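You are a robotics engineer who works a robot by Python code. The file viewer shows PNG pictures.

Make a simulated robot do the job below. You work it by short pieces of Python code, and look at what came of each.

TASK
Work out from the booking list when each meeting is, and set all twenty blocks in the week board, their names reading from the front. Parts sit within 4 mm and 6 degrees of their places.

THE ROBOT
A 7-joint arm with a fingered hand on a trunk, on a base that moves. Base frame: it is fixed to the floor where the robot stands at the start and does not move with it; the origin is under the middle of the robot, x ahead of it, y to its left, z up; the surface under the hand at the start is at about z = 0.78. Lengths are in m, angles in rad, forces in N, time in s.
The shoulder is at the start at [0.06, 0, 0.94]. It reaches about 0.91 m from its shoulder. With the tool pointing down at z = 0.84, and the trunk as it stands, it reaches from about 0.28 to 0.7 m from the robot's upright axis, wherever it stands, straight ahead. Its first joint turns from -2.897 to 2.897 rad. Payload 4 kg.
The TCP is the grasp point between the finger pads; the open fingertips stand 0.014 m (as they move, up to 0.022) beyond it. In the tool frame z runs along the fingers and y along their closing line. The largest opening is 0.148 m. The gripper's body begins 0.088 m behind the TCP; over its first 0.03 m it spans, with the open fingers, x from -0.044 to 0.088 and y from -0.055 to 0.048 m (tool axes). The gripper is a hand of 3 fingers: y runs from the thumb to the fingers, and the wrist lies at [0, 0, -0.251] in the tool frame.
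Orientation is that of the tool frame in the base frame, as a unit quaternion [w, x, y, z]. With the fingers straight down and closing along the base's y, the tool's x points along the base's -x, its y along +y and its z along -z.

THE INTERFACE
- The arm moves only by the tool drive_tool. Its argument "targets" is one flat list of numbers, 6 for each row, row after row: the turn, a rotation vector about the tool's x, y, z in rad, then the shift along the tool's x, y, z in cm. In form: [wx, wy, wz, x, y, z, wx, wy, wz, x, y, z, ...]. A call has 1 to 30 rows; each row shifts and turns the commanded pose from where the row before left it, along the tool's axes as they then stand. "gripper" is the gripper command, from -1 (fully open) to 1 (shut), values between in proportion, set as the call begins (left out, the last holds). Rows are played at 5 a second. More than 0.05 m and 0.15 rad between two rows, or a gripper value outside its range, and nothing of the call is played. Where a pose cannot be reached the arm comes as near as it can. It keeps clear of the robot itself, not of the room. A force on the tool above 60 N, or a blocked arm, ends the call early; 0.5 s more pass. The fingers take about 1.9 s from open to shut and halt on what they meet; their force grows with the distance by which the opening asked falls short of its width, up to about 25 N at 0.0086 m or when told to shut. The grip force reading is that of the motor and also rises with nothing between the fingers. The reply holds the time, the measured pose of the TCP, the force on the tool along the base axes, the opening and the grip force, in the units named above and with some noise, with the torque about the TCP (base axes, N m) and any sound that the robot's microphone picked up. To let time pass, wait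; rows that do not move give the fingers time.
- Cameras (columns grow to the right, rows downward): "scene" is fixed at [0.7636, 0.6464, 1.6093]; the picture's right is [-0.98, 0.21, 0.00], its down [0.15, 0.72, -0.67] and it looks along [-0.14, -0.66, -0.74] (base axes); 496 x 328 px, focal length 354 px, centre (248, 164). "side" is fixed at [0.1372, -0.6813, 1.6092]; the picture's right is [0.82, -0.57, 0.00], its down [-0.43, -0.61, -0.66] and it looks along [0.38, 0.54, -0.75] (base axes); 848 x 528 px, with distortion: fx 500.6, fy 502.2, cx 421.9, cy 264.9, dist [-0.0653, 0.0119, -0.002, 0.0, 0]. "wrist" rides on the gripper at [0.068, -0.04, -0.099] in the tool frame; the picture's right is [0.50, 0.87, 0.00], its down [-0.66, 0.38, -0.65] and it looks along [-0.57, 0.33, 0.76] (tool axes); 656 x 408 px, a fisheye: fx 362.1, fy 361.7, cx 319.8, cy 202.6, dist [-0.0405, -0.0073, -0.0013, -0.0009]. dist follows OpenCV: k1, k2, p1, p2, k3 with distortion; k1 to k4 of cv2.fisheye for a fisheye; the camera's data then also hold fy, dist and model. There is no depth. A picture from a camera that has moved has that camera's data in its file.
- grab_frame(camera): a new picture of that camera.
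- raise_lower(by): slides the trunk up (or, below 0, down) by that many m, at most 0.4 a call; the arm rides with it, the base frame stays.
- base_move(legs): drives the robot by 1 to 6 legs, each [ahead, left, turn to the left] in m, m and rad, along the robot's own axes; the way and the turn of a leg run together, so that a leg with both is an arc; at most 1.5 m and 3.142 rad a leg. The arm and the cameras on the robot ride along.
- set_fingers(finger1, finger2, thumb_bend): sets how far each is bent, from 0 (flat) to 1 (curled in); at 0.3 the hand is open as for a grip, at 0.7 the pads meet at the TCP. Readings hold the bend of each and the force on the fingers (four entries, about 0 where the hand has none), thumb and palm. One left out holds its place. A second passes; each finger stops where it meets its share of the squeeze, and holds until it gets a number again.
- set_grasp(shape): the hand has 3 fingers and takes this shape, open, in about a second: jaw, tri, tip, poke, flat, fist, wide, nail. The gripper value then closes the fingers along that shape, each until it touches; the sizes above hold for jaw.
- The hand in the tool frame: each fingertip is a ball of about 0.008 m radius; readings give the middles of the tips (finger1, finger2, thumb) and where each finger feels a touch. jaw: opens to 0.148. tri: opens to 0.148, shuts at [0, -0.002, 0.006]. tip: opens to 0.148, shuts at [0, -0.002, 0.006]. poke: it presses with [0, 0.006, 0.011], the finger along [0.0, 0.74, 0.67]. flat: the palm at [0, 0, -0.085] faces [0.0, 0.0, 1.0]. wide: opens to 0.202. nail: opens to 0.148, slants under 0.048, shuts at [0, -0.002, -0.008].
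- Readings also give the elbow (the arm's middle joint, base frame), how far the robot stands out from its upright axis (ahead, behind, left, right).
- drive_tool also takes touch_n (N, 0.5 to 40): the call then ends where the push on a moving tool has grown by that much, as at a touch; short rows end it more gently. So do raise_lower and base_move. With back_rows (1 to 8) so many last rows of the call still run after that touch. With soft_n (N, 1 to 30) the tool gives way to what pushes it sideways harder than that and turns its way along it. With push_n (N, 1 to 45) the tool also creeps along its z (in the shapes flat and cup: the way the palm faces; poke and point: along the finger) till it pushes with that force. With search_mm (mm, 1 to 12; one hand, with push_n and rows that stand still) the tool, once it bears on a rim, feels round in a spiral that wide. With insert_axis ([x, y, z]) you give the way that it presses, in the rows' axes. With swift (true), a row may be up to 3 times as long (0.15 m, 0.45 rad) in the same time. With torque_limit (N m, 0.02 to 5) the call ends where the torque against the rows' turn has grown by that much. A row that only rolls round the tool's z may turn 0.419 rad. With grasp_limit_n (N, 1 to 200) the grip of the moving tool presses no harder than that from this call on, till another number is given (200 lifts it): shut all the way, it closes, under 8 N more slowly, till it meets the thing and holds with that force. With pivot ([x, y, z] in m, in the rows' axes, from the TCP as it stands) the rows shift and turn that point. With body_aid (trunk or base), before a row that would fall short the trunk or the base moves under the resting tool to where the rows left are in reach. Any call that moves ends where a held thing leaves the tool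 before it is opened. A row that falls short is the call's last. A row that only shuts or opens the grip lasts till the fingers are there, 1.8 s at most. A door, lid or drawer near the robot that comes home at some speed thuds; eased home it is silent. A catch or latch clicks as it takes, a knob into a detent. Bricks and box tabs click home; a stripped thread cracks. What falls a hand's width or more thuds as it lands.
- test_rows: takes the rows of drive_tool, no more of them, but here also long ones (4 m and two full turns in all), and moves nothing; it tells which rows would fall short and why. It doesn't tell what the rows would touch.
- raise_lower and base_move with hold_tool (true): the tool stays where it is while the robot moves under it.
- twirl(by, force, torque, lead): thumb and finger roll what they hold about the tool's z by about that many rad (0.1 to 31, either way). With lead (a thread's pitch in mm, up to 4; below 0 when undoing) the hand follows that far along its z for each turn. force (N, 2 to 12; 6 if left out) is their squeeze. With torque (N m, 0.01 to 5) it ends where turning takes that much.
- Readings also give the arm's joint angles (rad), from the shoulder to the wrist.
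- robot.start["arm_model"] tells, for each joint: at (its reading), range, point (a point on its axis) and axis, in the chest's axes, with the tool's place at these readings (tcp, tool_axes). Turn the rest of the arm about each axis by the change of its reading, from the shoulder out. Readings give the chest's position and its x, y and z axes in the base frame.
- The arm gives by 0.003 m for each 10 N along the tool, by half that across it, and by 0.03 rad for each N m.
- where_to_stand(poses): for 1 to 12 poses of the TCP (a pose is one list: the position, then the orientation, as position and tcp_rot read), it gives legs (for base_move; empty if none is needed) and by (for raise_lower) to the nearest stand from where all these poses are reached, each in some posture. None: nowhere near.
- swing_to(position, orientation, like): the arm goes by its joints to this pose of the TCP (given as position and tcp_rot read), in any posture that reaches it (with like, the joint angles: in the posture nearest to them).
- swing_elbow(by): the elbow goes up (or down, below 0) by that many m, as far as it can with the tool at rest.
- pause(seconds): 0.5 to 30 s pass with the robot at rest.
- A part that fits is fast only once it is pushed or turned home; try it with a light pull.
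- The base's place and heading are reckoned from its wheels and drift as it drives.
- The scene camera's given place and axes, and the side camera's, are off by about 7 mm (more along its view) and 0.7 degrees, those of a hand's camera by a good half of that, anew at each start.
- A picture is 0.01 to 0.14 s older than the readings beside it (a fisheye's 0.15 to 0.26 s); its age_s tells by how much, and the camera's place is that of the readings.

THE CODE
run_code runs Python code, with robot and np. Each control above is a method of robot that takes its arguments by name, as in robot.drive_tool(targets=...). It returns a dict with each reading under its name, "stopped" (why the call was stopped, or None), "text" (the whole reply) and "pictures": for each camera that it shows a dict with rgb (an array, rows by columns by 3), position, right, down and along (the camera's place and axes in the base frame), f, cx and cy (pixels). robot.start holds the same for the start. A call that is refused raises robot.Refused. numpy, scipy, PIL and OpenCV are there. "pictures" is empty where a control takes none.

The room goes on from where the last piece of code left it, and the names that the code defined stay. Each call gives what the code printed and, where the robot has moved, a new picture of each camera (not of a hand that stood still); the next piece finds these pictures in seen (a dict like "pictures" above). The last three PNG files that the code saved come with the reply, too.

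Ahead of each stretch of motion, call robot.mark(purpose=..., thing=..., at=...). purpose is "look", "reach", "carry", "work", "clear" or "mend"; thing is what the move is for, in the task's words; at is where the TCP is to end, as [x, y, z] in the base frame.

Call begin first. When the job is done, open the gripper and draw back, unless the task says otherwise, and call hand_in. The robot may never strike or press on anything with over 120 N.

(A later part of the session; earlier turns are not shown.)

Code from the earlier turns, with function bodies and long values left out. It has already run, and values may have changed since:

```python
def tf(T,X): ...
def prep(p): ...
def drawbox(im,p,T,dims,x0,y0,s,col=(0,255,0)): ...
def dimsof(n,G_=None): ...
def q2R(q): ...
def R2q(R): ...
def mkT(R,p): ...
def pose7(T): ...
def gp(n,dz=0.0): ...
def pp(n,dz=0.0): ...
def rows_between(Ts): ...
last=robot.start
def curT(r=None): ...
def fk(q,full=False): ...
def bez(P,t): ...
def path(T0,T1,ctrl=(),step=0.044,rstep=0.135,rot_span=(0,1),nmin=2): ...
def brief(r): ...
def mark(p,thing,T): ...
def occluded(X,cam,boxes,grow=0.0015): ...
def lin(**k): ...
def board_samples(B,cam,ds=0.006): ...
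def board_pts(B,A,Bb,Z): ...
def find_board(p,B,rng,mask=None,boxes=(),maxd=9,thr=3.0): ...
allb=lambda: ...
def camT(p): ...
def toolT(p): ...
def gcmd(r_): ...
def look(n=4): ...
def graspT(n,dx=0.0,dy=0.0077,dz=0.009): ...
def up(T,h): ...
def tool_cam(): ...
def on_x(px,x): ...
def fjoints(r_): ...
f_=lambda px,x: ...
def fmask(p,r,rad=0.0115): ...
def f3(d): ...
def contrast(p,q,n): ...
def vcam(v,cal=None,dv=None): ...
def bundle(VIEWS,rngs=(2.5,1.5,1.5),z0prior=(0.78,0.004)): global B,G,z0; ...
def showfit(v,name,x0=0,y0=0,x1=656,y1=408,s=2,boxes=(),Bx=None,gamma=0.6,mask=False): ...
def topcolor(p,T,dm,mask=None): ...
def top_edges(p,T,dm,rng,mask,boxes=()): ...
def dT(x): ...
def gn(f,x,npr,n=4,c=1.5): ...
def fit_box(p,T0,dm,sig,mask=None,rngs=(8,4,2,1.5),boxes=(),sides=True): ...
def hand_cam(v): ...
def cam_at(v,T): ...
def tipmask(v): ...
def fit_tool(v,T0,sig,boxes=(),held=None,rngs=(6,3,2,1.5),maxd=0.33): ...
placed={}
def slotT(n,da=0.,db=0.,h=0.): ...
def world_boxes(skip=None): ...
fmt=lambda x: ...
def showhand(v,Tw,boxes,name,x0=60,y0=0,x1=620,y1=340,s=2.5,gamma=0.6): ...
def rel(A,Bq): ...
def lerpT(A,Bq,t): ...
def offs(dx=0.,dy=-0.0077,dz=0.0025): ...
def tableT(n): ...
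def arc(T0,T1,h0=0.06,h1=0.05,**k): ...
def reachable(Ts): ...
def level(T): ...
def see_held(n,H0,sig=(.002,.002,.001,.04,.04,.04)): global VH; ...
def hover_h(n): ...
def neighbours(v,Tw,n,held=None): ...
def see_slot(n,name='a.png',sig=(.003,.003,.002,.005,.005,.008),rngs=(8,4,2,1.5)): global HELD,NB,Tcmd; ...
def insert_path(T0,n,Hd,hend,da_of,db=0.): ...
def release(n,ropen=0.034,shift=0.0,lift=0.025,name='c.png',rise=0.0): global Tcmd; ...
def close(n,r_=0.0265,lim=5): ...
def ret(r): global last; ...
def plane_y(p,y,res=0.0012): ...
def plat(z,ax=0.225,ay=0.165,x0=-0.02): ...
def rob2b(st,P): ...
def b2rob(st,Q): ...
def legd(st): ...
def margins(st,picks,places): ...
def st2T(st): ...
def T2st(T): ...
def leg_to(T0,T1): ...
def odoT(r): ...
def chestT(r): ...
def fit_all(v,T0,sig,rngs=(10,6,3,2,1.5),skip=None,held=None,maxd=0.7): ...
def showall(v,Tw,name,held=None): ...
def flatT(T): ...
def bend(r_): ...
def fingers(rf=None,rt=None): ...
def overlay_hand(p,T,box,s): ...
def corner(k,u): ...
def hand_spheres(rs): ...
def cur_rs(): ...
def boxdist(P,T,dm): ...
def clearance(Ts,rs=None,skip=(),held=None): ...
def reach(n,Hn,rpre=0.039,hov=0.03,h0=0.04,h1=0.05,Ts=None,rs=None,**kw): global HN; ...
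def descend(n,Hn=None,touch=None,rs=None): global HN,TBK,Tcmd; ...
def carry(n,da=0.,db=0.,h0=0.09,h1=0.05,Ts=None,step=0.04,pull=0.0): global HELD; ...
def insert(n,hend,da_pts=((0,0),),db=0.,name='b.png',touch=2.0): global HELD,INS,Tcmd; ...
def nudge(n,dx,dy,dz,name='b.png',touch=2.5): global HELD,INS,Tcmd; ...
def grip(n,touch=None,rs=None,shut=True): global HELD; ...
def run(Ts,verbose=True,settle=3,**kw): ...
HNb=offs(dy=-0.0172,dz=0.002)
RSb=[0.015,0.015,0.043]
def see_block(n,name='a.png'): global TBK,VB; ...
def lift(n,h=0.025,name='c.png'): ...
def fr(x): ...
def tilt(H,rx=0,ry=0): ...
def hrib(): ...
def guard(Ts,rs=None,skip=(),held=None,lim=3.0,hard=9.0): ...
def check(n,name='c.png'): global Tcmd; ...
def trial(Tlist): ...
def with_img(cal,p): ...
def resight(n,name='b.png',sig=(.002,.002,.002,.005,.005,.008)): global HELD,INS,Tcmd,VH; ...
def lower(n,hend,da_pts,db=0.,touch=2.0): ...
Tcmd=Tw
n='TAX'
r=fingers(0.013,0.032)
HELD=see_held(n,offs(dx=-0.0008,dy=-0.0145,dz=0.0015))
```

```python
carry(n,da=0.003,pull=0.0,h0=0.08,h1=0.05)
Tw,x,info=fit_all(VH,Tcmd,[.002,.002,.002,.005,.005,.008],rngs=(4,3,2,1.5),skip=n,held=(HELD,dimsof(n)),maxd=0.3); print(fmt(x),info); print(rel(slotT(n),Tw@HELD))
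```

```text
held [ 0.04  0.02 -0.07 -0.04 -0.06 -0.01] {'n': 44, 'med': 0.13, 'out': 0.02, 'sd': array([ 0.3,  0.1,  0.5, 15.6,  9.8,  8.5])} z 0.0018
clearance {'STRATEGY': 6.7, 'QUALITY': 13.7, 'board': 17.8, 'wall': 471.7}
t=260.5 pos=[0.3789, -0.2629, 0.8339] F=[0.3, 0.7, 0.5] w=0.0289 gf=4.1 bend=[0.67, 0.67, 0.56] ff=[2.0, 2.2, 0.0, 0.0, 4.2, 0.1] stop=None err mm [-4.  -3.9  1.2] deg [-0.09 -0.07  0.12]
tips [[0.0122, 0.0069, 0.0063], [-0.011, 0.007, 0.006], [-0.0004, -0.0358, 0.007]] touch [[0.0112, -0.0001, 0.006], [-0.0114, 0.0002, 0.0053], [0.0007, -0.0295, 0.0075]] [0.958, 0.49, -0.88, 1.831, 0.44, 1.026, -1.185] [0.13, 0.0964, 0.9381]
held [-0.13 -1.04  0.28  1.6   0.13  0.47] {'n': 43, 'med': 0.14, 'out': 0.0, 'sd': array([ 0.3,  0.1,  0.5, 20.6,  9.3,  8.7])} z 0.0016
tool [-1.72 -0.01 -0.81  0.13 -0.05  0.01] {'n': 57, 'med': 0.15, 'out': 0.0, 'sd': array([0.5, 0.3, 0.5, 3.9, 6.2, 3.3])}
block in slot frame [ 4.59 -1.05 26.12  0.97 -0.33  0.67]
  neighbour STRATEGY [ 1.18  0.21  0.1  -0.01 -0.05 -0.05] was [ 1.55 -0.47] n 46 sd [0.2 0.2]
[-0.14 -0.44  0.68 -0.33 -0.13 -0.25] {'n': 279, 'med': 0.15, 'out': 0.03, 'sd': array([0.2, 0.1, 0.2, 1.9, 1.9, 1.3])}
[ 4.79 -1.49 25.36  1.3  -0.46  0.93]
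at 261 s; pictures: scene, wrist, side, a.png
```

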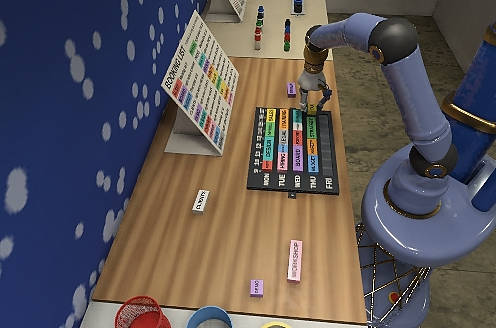

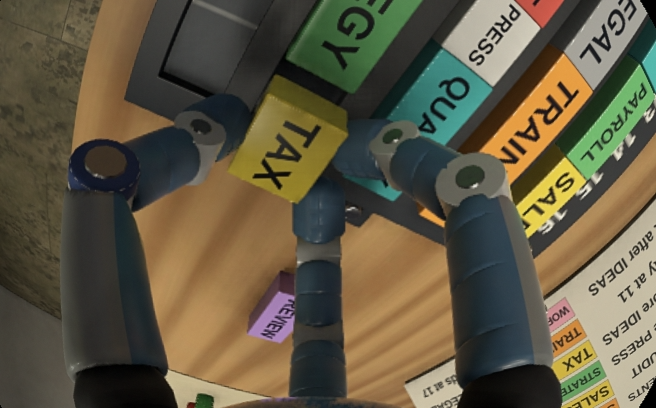

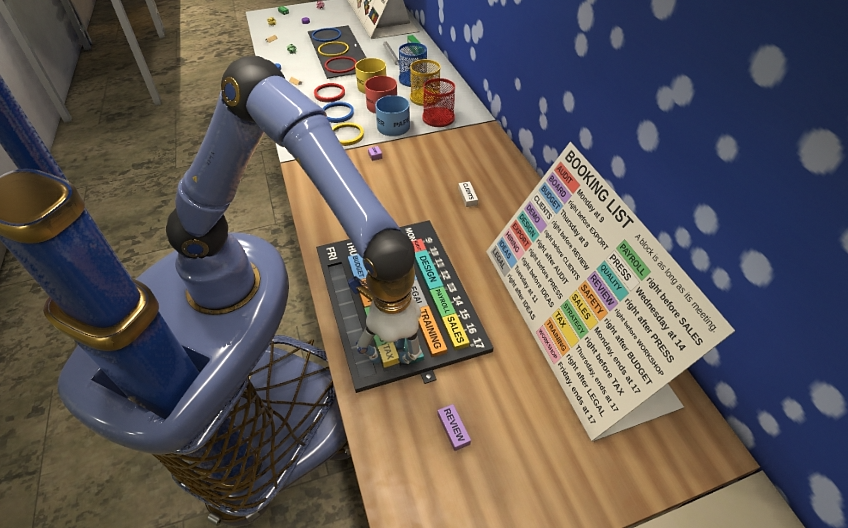

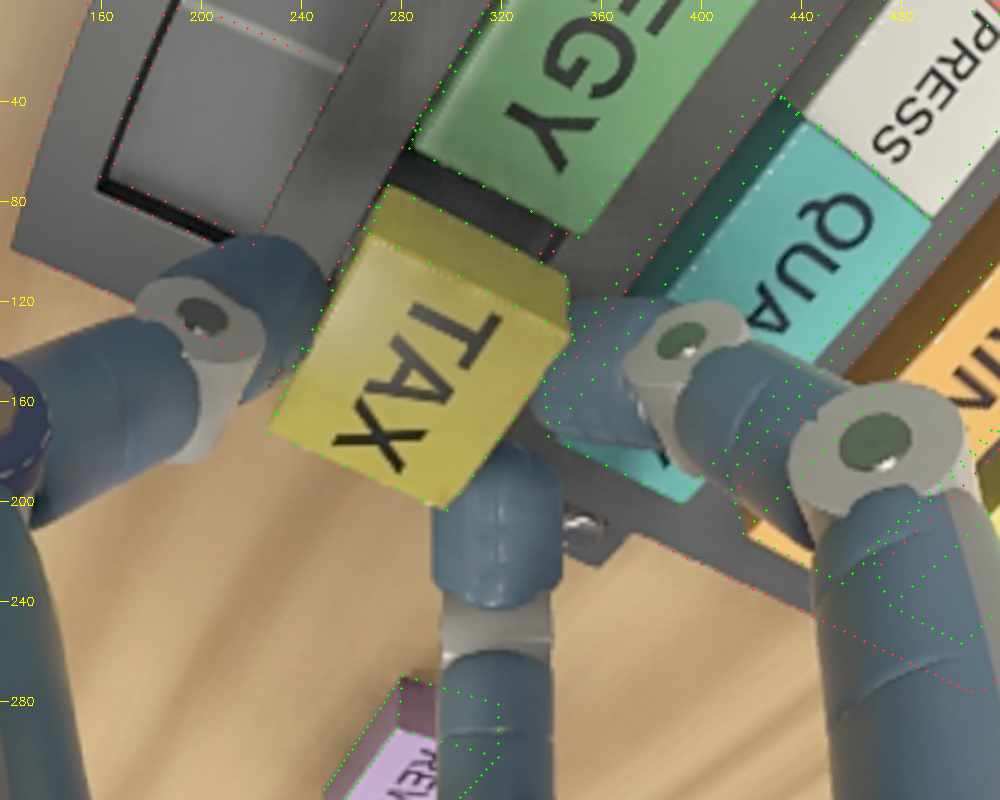

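```python
Tcmd=lerpT(Tcmd,Tw,0.7)
iH=np.linalg.inv(HELD)
pts=[(4.2,23.5),(3.6,20),(3.2,16.5),(2.6,13.5),(1.6,12),(0.6,11.3),(-0.3,11.0)]
Ts=[Tcmd]+[slotT(n,a_/1000,0.0006,h_/1000)@iH for a_,h_ in pts]; Ts[1]=lerpT(up(Tcmd,-0.002),Ts[1],0.7)
reachable(Ts); mark('carry',n+' block',up(Ts[-1],-0.009)); r=run(Ts,touch_n=3.0); print(r.get('touch'))
resight(n); NB=neighbours(VH,Tcmd,n,(Tcmd@HELD,dimsof(n)))
```

```text
t=262.7 pos=[0.3795, -0.2577, 0.819] F=[0.6, -1.3, 0.1] w=0.0289 gf=4.2 bend=[0.67, 0.67, 0.56] ff=[2.0, 2.1, 0.0, 0.0, 4.2, 0.0] stop=None err mm [-4.7 -1.5  0.8] deg [-0.15 -0.22 -0.28]
[[0.0126, -0.0004, 0.0059], [-0.011, 0.0008, 0.0061], [-0.0004, -0.03, 0.0067]]
held [-0.1  -0.22  0.25  0.02 -0.06 -0.5 ] {'n': 31, 'med': 0.16, 'out': 0.0, 'sd': array([ 0.4,  0.2,  0.7, 15.6, 11.8,  9.6])}
tool [ 0.15 -0.6   0.71 -0.26 -0.26  0.17] {'n': 260, 'med': 0.16, 'out': 0.03, 'sd': array([0.2, 0.1, 0.2, 1.9, 1.9, 1.5])}
block in slot frame [-0.59 -1.42 10.47  0.28 -0.32 -0.66]
  neighbour STRATEGY [ 1.55 -0.43  0.16 -0.01 -0.07 -0.16] was [ 1.55 -0.47] n 33 sd [1.  0.2]
at 263 s; pictures: scene, wrist, side, b.png
```

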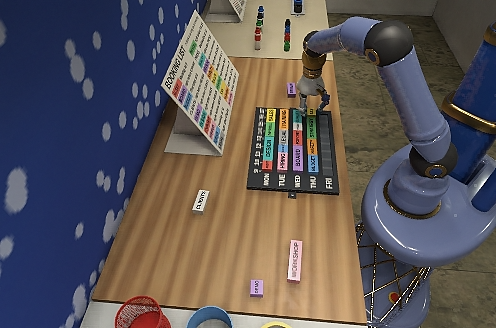

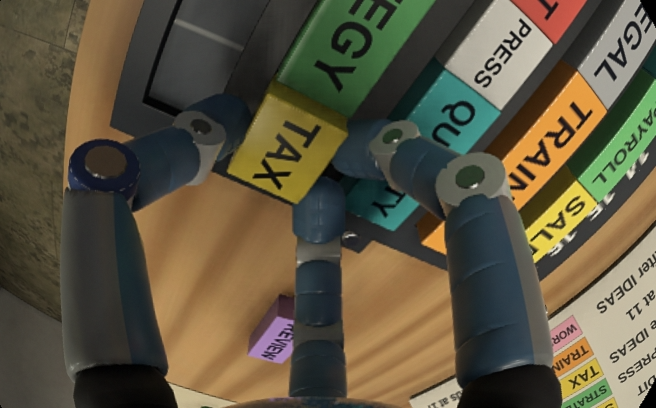

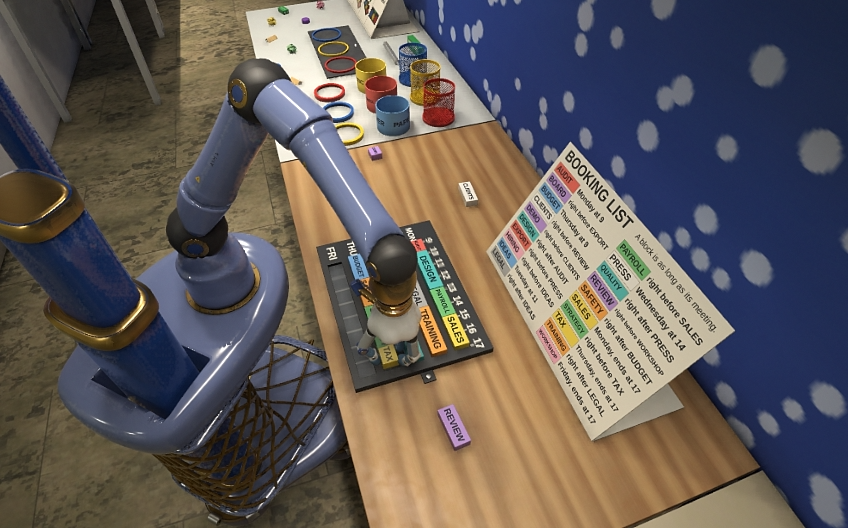

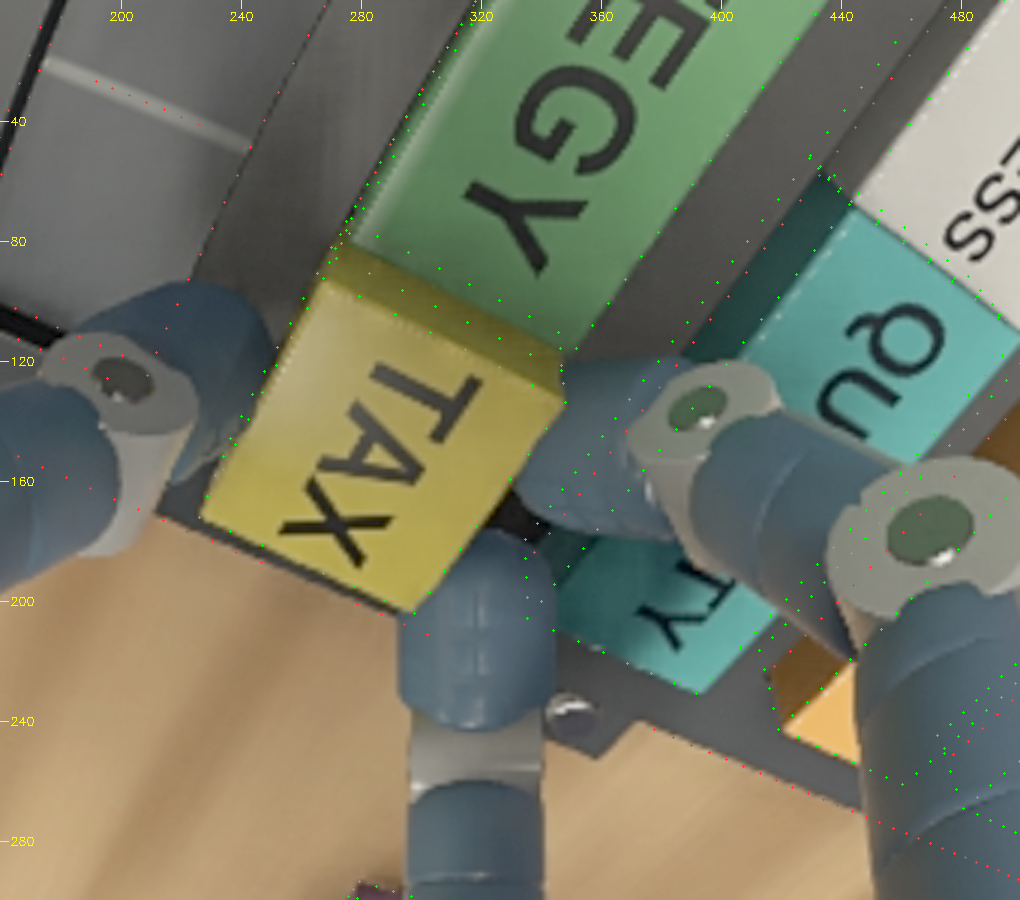

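```python
placed['STRATEGY']=slotT('STRATEGY',0.0002,0.0004)
print(hrib())
insert(n,hrib()+0.0006,[(10,-0.5),(5,-0.4)],db=0.0005)
```

```text
0.002780694854674476
t=264.5 pos=[0.38, -0.2576, 0.8109] F=[-0.3, 0.1, 0.1] w=0.0289 gf=4.2 bend=[0.67, 0.67, 0.56] ff=[2.2, 2.0, 0.1, 0.1, 4.3, 0.0] stop=None err mm [-4.6 -1.4  0.6] deg [ 0.16  0.04 -0.11]
touch [[0.0119, -0.0003, 0.0055], [-0.0116, 0.0002, 0.0055], [0.0003, -0.0295, 0.0065]]
held [-0.07 -0.1   0.18 -0.17  0.48 -0.31] {'n': 32, 'med': 0.14, 'out': 0.0, 'sd': array([ 0.5,  0.2,  0.8, 20.2, 14.2,  9.1])}
tool [ 0.53  0.32 -0.54  0.18 -0.06  0.06] {'n': 57, 'med': 0.12, 'out': 0.02, 'sd': array([0.4, 0.2, 0.4, 2.9, 4.2, 3.1])}
block in slot frame [-1.01 -0.27  4.15 -0.35  0.41 -0.36]
at 265 s; pictures: scene, wrist, side, b.png
```

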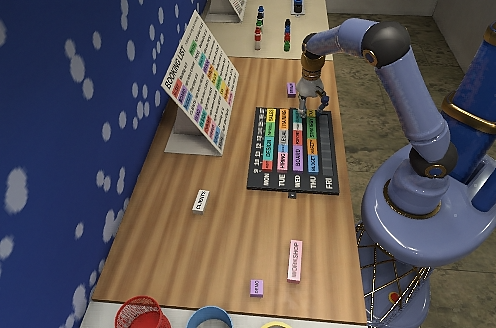

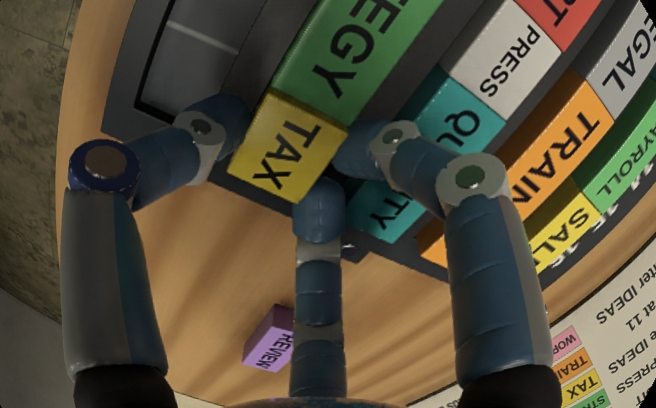

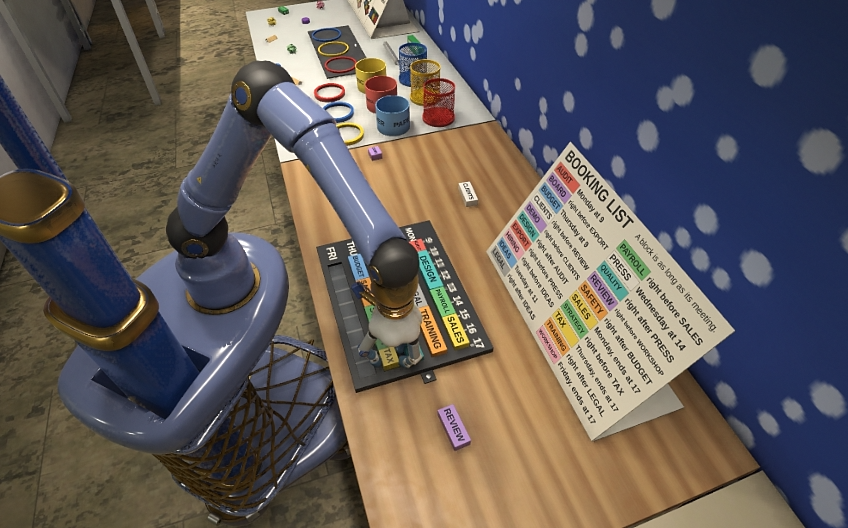

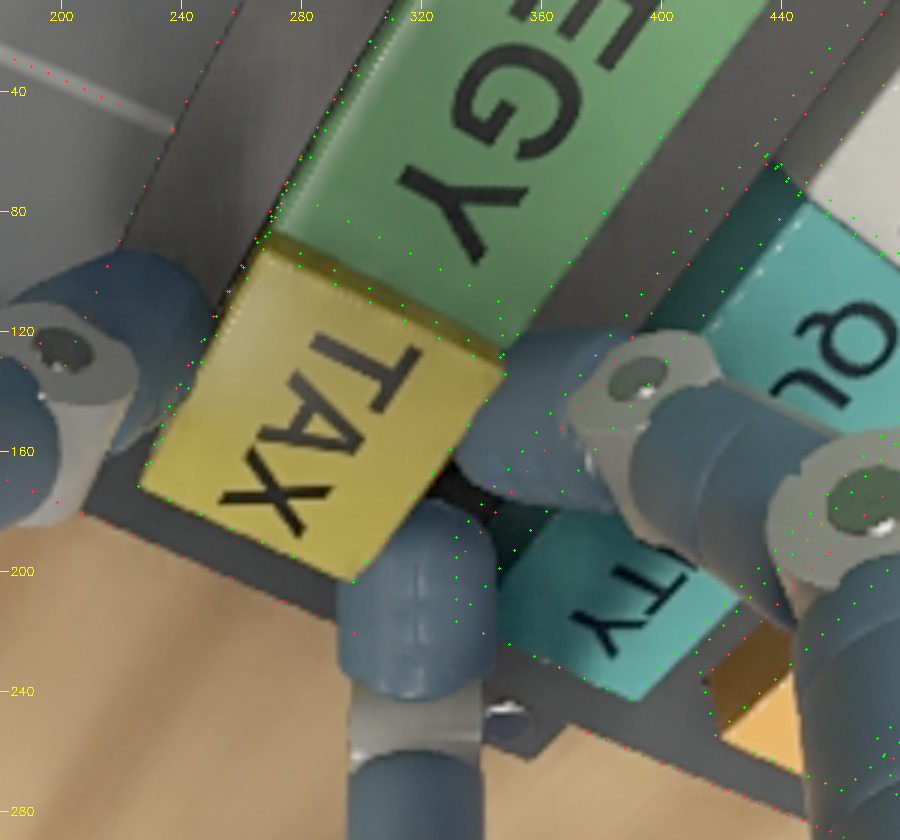

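```python
mark('clear',n+' block',up(Tcmd,0.025))
fingers(0.019,0.043)
TXY=Tcmd[:2,3].copy(); lift(n)
```

```text
t=265.8 pos=[0.3795, -0.2575, 0.8112] F=[-2.1, -0.3, 0.6] w=0.0402 gf=1.3 bend=[0.66, 0.66, 0.51] ff=[1.0, 0.9, 0.0, 0.0, 0.0, 0.0] stop=None [0.1268, 0.0943, 0.542] [0.1298, 0.0965, 0.9381] [0.261, 0.334, 0.322, 0.494] [0.967, 0.532, -0.853, 1.847, 0.459, 0.997, -1.18]
tips [[0.0151, 0.0075, 0.0044], [-0.0141, 0.0071, 0.0051], [0.0001, -0.045, 0.0068]] touch [[0.0189, 0.0168, 0.0036], [-0.0168, 0.0182, 0.004], None]
t=267.0 pos=[0.3821, -0.2565, 0.8283] F=[0.1, 0.3, 0.0] w=0.0401 gf=0.0 bend=[0.64, 0.64, 0.51] ff=[0.0, 0.0, 0.0, 0.0, 0.0, 0.0] stop=stopped in row 4: the held thing left the tool; the commanded pose is now the measured one err mm [-2.9 -0.7 -7.5] deg [ 0.17 -0.15 -0.06]
tool [ 0.32  0.6   0.82  0.2  -0.1   0.01] {'n': 61, 'med': 0.11, 'out': 0.0, 'sd': array([0.4, 0.3, 0.4, 3.1, 4.2, 2.9])}
PLACED TAX [-0.7  -0.1   0.3   0.25  0.74  0.73] {'n': 60, 'med': 0.12, 'out': 0.0, 'sd': array([ 0.3,  0.1,  0.7, 21.5, 12.8,  6.8])}
  if flat [-0.55 -0.04 -0.01  0.    0.02  0.63] 0.16 0.0
  neighbour STRATEGY [ 0.21  0.21  0.14  0.02 -0.01 -0.39] was [ 0.2 -0.4] n 35 sd [1.  0.2]
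at 267 s; pictures: scene, wrist, side, c.png
```

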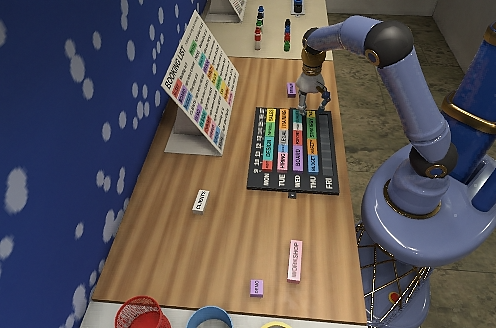

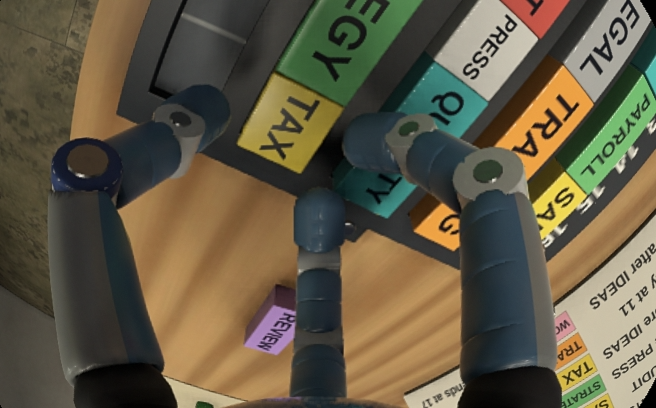

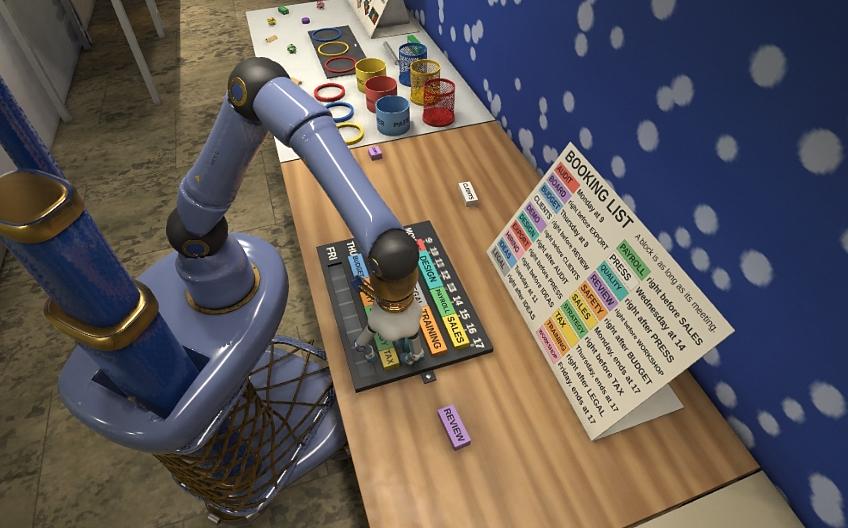

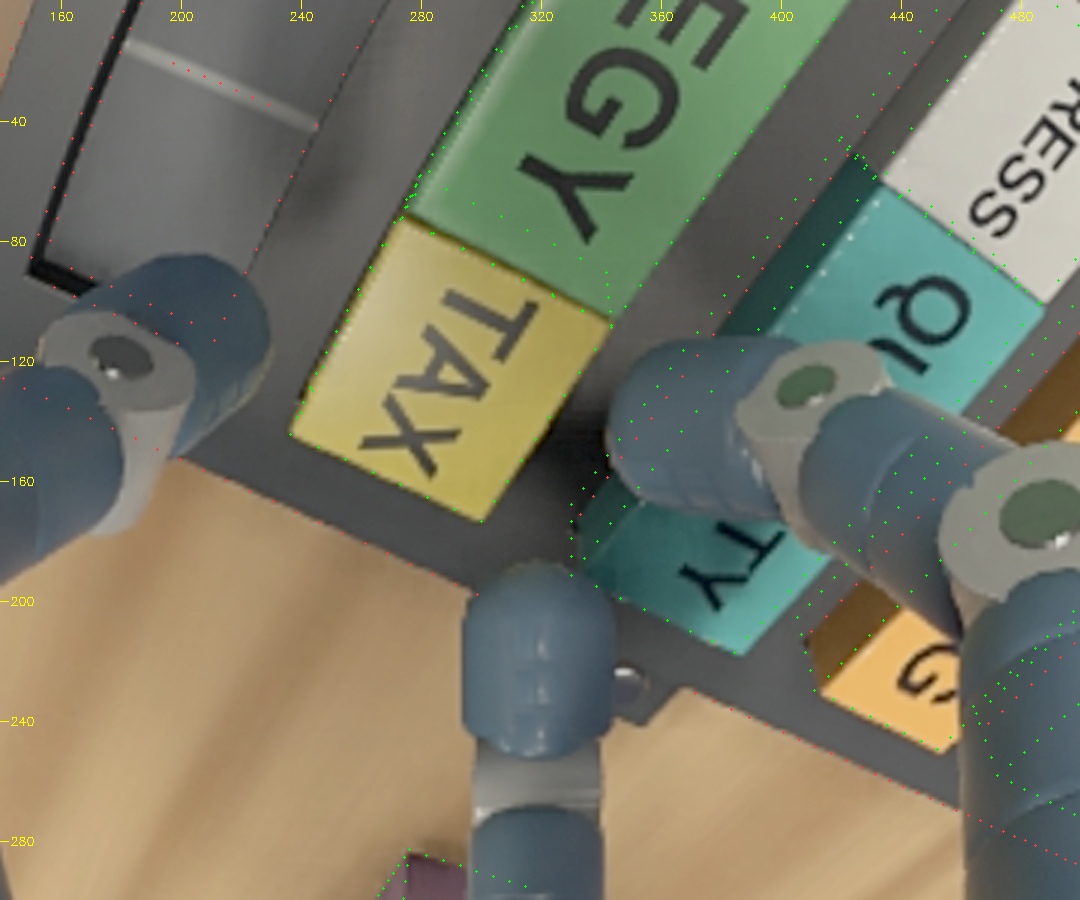

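```python
print(Tcmd[:3,3],last['position'])
n='REVIEW'; HELD=None
reach(n,offs(dz=0.002),rpre=0.038,h0=0.045,h1=0.03)
print(last['joint angles'],last['fingertips'],last['shape'])
```

```text
[ 0.38569743 -0.25564002  0.82747043] [0.3821, -0.2565, 0.8283]
at grasp [0.4275 0.0783 0.8005] {'REVIEW': 2.9, 'wall': 410.0}
clearance {'QUALITY': 10.1, 'TAX': 12.7, 'STRATEGY': 19.0, 'REVIEW': 19.6, 'PRESS': 19.9, 'board': 21.3, 'wall': 410.0}
t=269.1 pos=[0.3947, -0.4246, 0.8321] F=[1.0, -1.0, 0.5] w=0.0597 gf=0.1 bend=[0.54, 0.54, 0.54] ff=[0.1, 0.1, 0.0, 0.0, 0.1, 0.0] stop=None err mm [-3.5 -1.2  1.6] deg [ 0.27 -0.52  0.04]
seen REVIEW [ 0.86 -1.63  1.07 -0.2  -0.2   0.17] {'n': 119, 'med': 0.16, 'out': 0.0, 'sd': array([0.1, 0.1, 0.3, 4.5, 4.2, 2.8])}
[1.407, 0.923, -0.726, 1.037, 0.579, 1.365, -1.265] [[0.0339, 0.0189, 0.0058], [-0.0324, 0.019, 0.0064], [-0.0003, -0.0381, 0.0057]] jaw
at 269 s; pictures: scene, wrist, side, a.png
```

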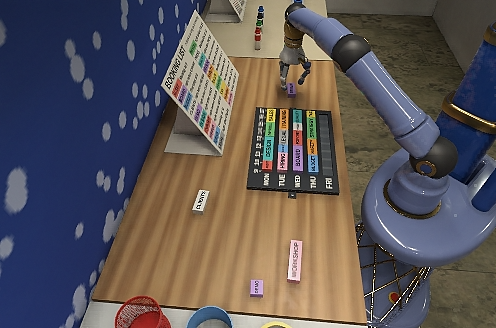

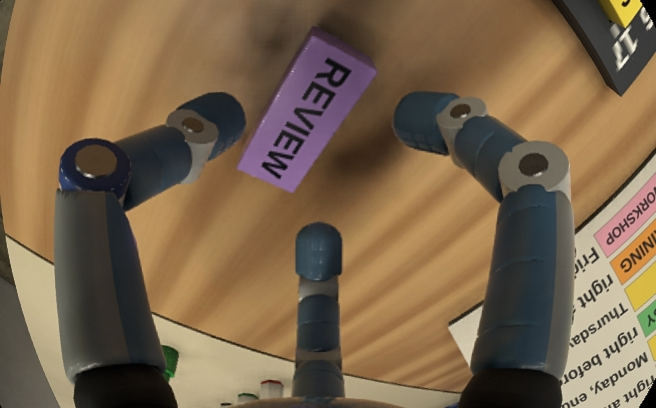

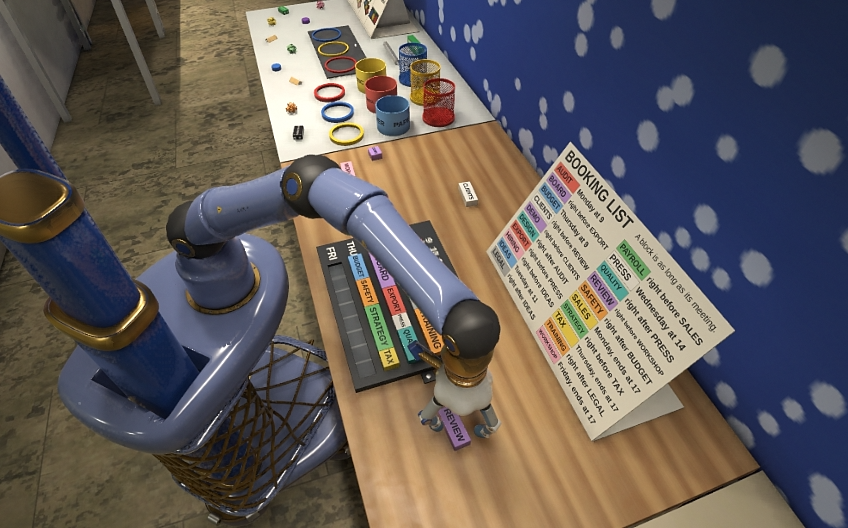

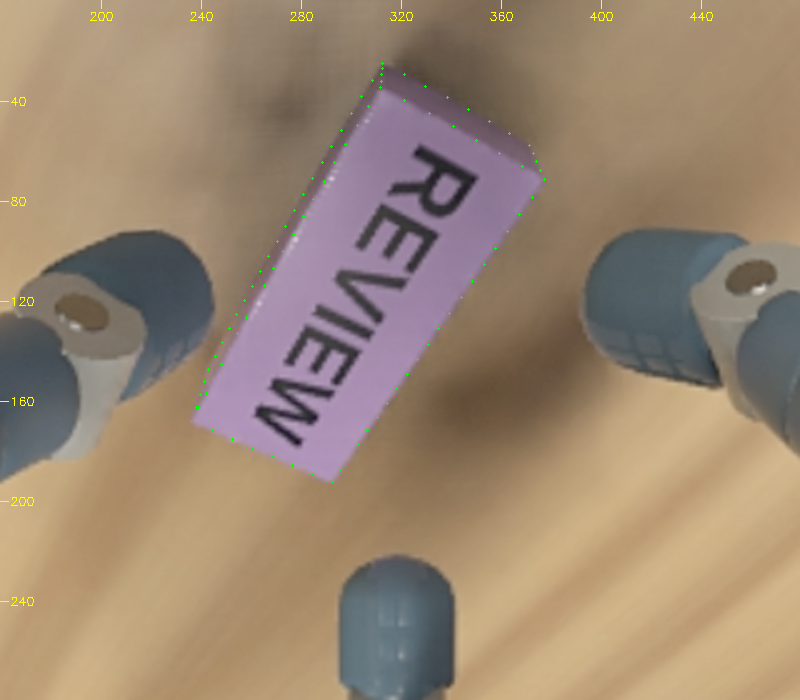

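```python
HN=offs(dy=-0.0082,dz=0.0025)
grip(n)
carry(n,da=-0.0008,pull=0.0,h0=0.085,h1=0.045)
def refine(n):
    global Tcmd
    Tw,x,info=fit_all(VH,Tcmd,[.002,.002,.002,.005,.005,.008],rngs=(4,3,2,1.5),skip=n,held=(HELD,dimsof(n)),maxd=0.3); print(fmt(x),info); print(rel(slotT(n),Tw@HELD)); Tcmd=Tw
refine(n)
```

```text
clearance {'wall': 408.7}
t=270.6 pos=[0.3935, -0.4252, 0.8017] F=[0.4, 0.5, 0.1] w=0.0597 gf=0.0 bend=[0.54, 0.54, 0.54] ff=[0.0, 0.1, 0.1, 0.1, 0.0, 0.0] stop=None err mm [-5.2 -1.7  0.7] deg [-0.04 -0.32 -0.14]
before closing [-1.19  0.75  0.18 -0.19 -0.18  0.18] {'n': 105, 'med': 0.18, 'out': 0.0, 'sd': array([0.1, 0.1, 0.3, 4.9, 4.3, 2.7])}
t=271.9 pos=[0.3937, -0.4252, 0.8017] F=[0.0, -0.1, 1.0] w=0.0403 gf=4.8 bend=[0.62, 0.62, 0.59] ff=[2.0, 1.9, 0.1, 0.1, 4.2, 0.0] stop=None err mm [-5.  -1.7  0.7] deg [-0.04 -0.32 -0.14]
tips [[0.0196, 0.0137, 0.0046], [-0.0202, 0.0135, 0.0037], [0.0007, -0.0288, 0.0048]] touch [[0.0201, 0.0074, 0.0065], [-0.0194, 0.008, 0.0069], [-0.0004, -0.0214, 0.006]]
held [-0.91  0.63  0.55 -0.3  -0.81  0.36] {'n': 77, 'med': 0.15, 'out': 0.0, 'sd': array([0.2, 0.1, 0.4, 8.8, 7. , 3.5])} z 0.002
clearance {'STRATEGY': 15.0, 'SAFETY': 15.2, 'board': 17.5, 'wall': 410.0}
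t=274.9 pos=[0.3629, -0.1215, 0.8321] F=[-0.3, 0.3, -0.4] w=0.0392 gf=5.0 bend=[0.62, 0.62, 0.59] ff=[2.5, 2.2, 0.1, 0.1, 4.7, 0.0] stop=None err mm [-6.7 -1.8 -0.7] deg [-0.07 -0.48  0.12]
tips [[0.0192, 0.0129, 0.0058], [-0.0195, 0.0121, 0.0034], [0.0001, -0.0282, 0.0062]] touch [[0.02, 0.0078, 0.0059], [-0.0206, 0.0085, 0.007], [-0.0001, -0.0214, 0.0061]] [0.483, 0.042, -1.016, 2.288, 0.054, 0.827, -0.709] [0.1283, 0.0963, 0.9376]
held [ 0.19 -0.16 -0.15  0.44  0.08 -0.74] {'n': 91, 'med': 0.12, 'out': 0.0, 'sd': array([0.1, 0.1, 0.3, 8. , 6.3, 2.8])} z 0.0021
tool [-0.87 -2.86  0.81 -0.18  0.2  -0.38] {'n': 106, 'med': 0.11, 'out': 0.0, 'sd': array([0.3, 0.1, 0.5, 2.8, 3.1, 1.4])}
block in slot frame [ 0.31 -3.01 24.02  0.33 -0.53  0.  ]
[-0.06  0.18  0.04  0.24  0.02  0.02] {'n': 532, 'med': 0.1, 'out': 0.0, 'sd': array([0.2, 0.1, 0.2, 1.8, 1.4, 1.1])}
[ 0.37 -2.85 24.02  0.09 -0.52 -0.02]
at 275 s; pictures: scene, wrist, side, a.png
```

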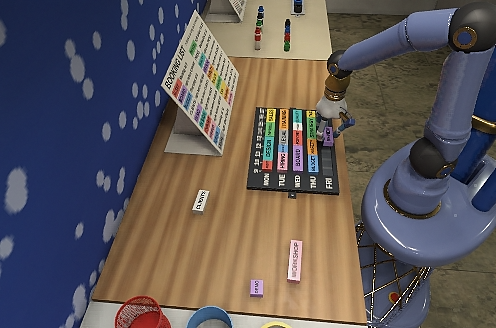

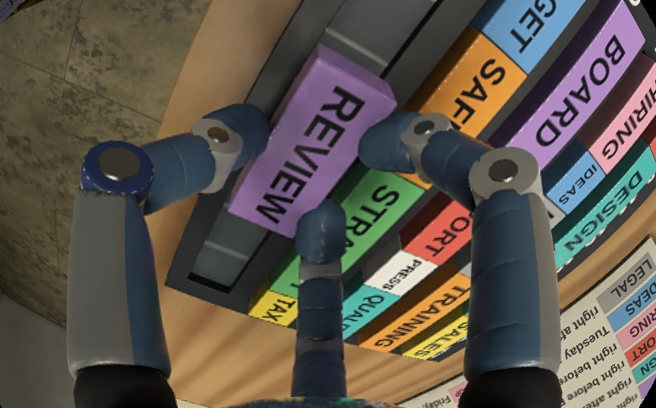

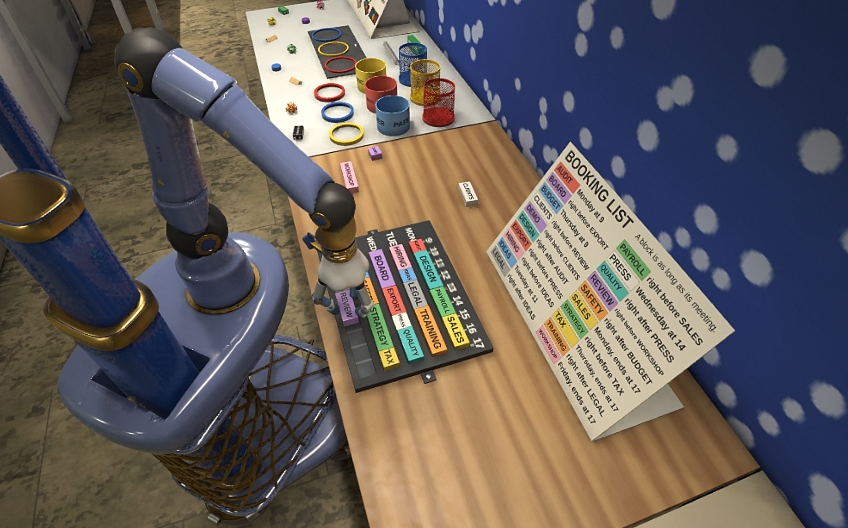

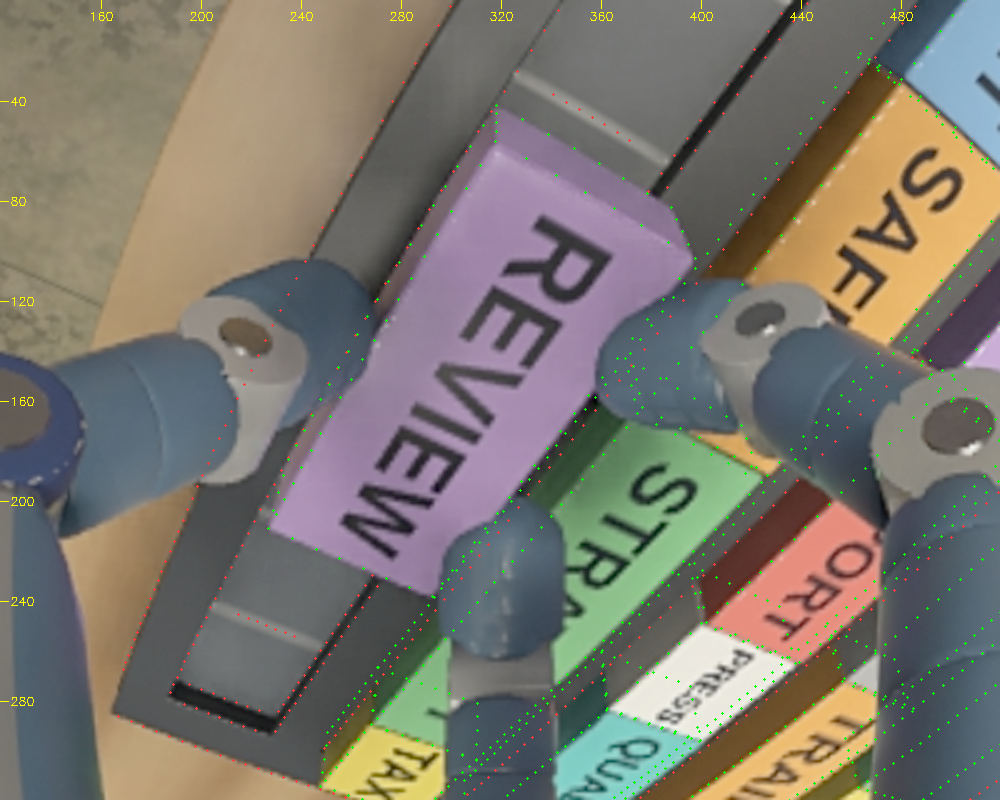

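```python
lower(n,0.0115,[(17,-0.5),(11.5,-0.5)],db=0.0013)
```

```text
t=276.7 pos=[0.3652, -0.1217, 0.8207] F=[-0.1, 0.0, 0.3] w=0.0389 gf=5.3 bend=[0.62, 0.62, 0.59] ff=[3.0, 2.0, 0.0, 0.0, 5.0, 0.1] stop=None err mm [-3.3 -2.2  1.2] deg [-0.31 -0.32 -0.42]
held [-0.13 -0.04 -0.05 -0.03  0.49  1.07] {'n': 63, 'med': 0.1, 'out': 0.0, 'sd': array([ 0.2,  0.1,  0.4, 12.3,  7.5,  3. ])}
tool [ 0.31  0.41 -0.65 -0.09 -0.07  0.05] {'n': 601, 'med': 0.16, 'out': 0.0, 'sd': array([0.3, 0.1, 0.2, 1.5, 1.3, 1.1])}
block in slot frame [-0.94 -0.93 12.09  0.06  0.42  1.02]
at 277 s; pictures: scene, wrist, side, b.png
```

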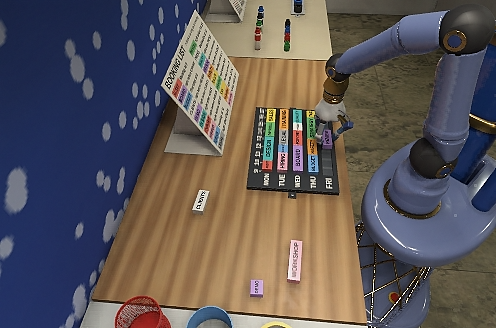

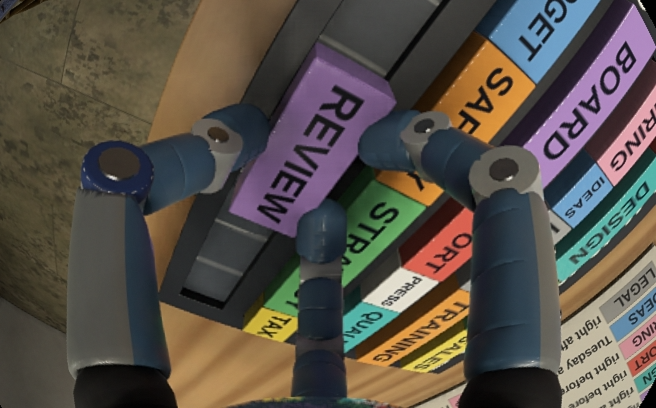

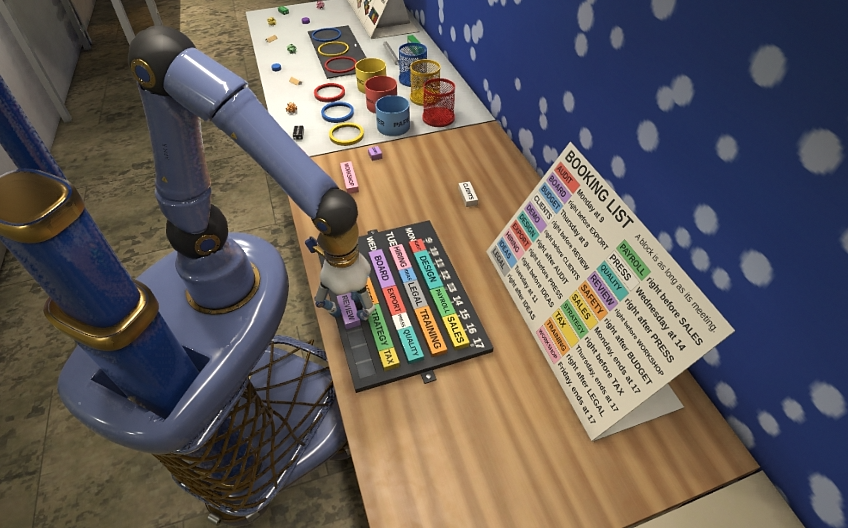

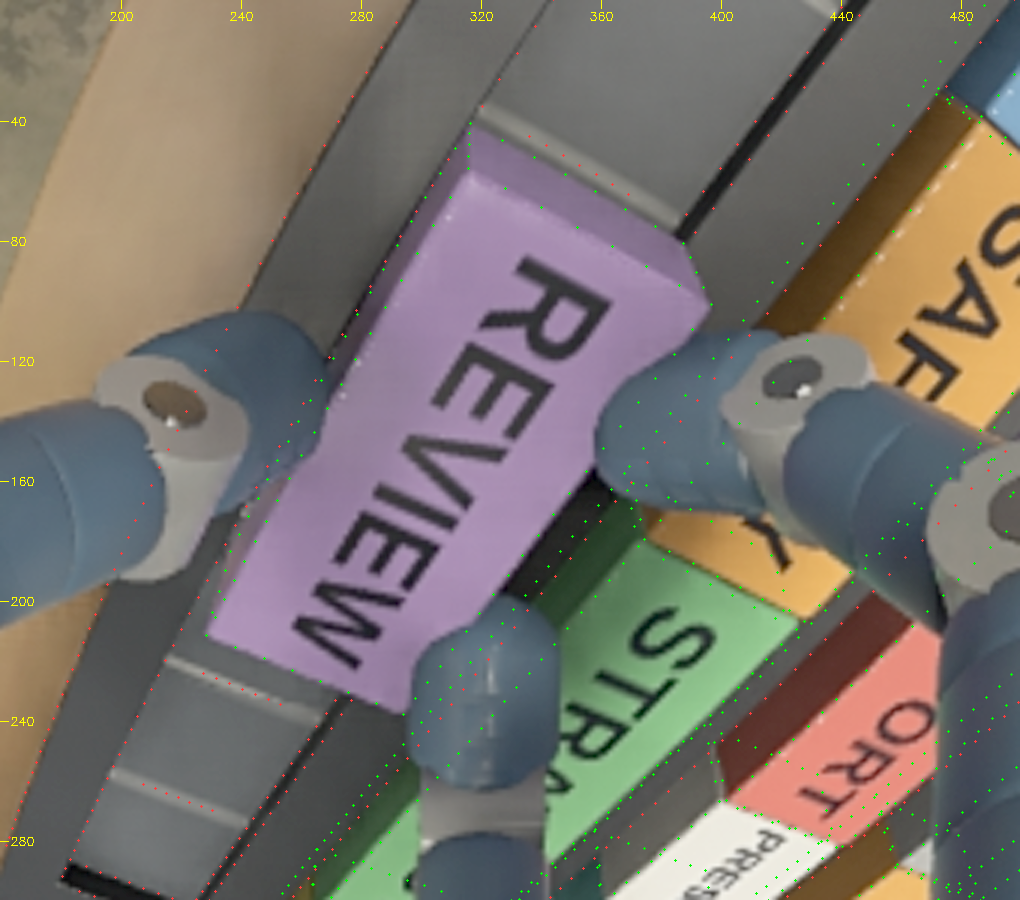

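```python
print(hrib())
insert(n,hrib()+0.0008,[(10,-1.0),(5,-1.0)],db=0.0003)
```

```text
0.001442225879866864
t=278.9 pos=[0.3652, -0.1202, 0.8108] F=[1.2, 0.9, -0.9] w=0.0386 gf=4.9 bend=[0.62, 0.62, 0.59] ff=[2.6, 3.2, 0.0, 0.0, 5.2, 0.0] stop=None err mm [-4.3 -0.6  0.5] deg [-0.31 -0.36 -0.18]
touch [[0.02, 0.0079, 0.006], [-0.0206, 0.0084, 0.0078], [0.0001, -0.0224, 0.0066]]
held [ 0.11  0.08  0.05 -0.62  0.49 -0.07] {'n': 63, 'med': 0.1, 'out': 0.0, 'sd': array([ 0.2,  0.1,  0.5, 14.2,  8.2,  3.1])}
tool [ 0.85 -0.4   0.14 -0.25 -0.08 -0.09] {'n': 116, 'med': 0.1, 'out': 0.0, 'sd': array([0.6, 0.1, 0.4, 2.2, 2.5, 1.2])}
block in slot frame [-1.73 -0.6   2.12 -0.37  0.4   0.02]
at 279 s; pictures: scene, wrist, side, b.png
```

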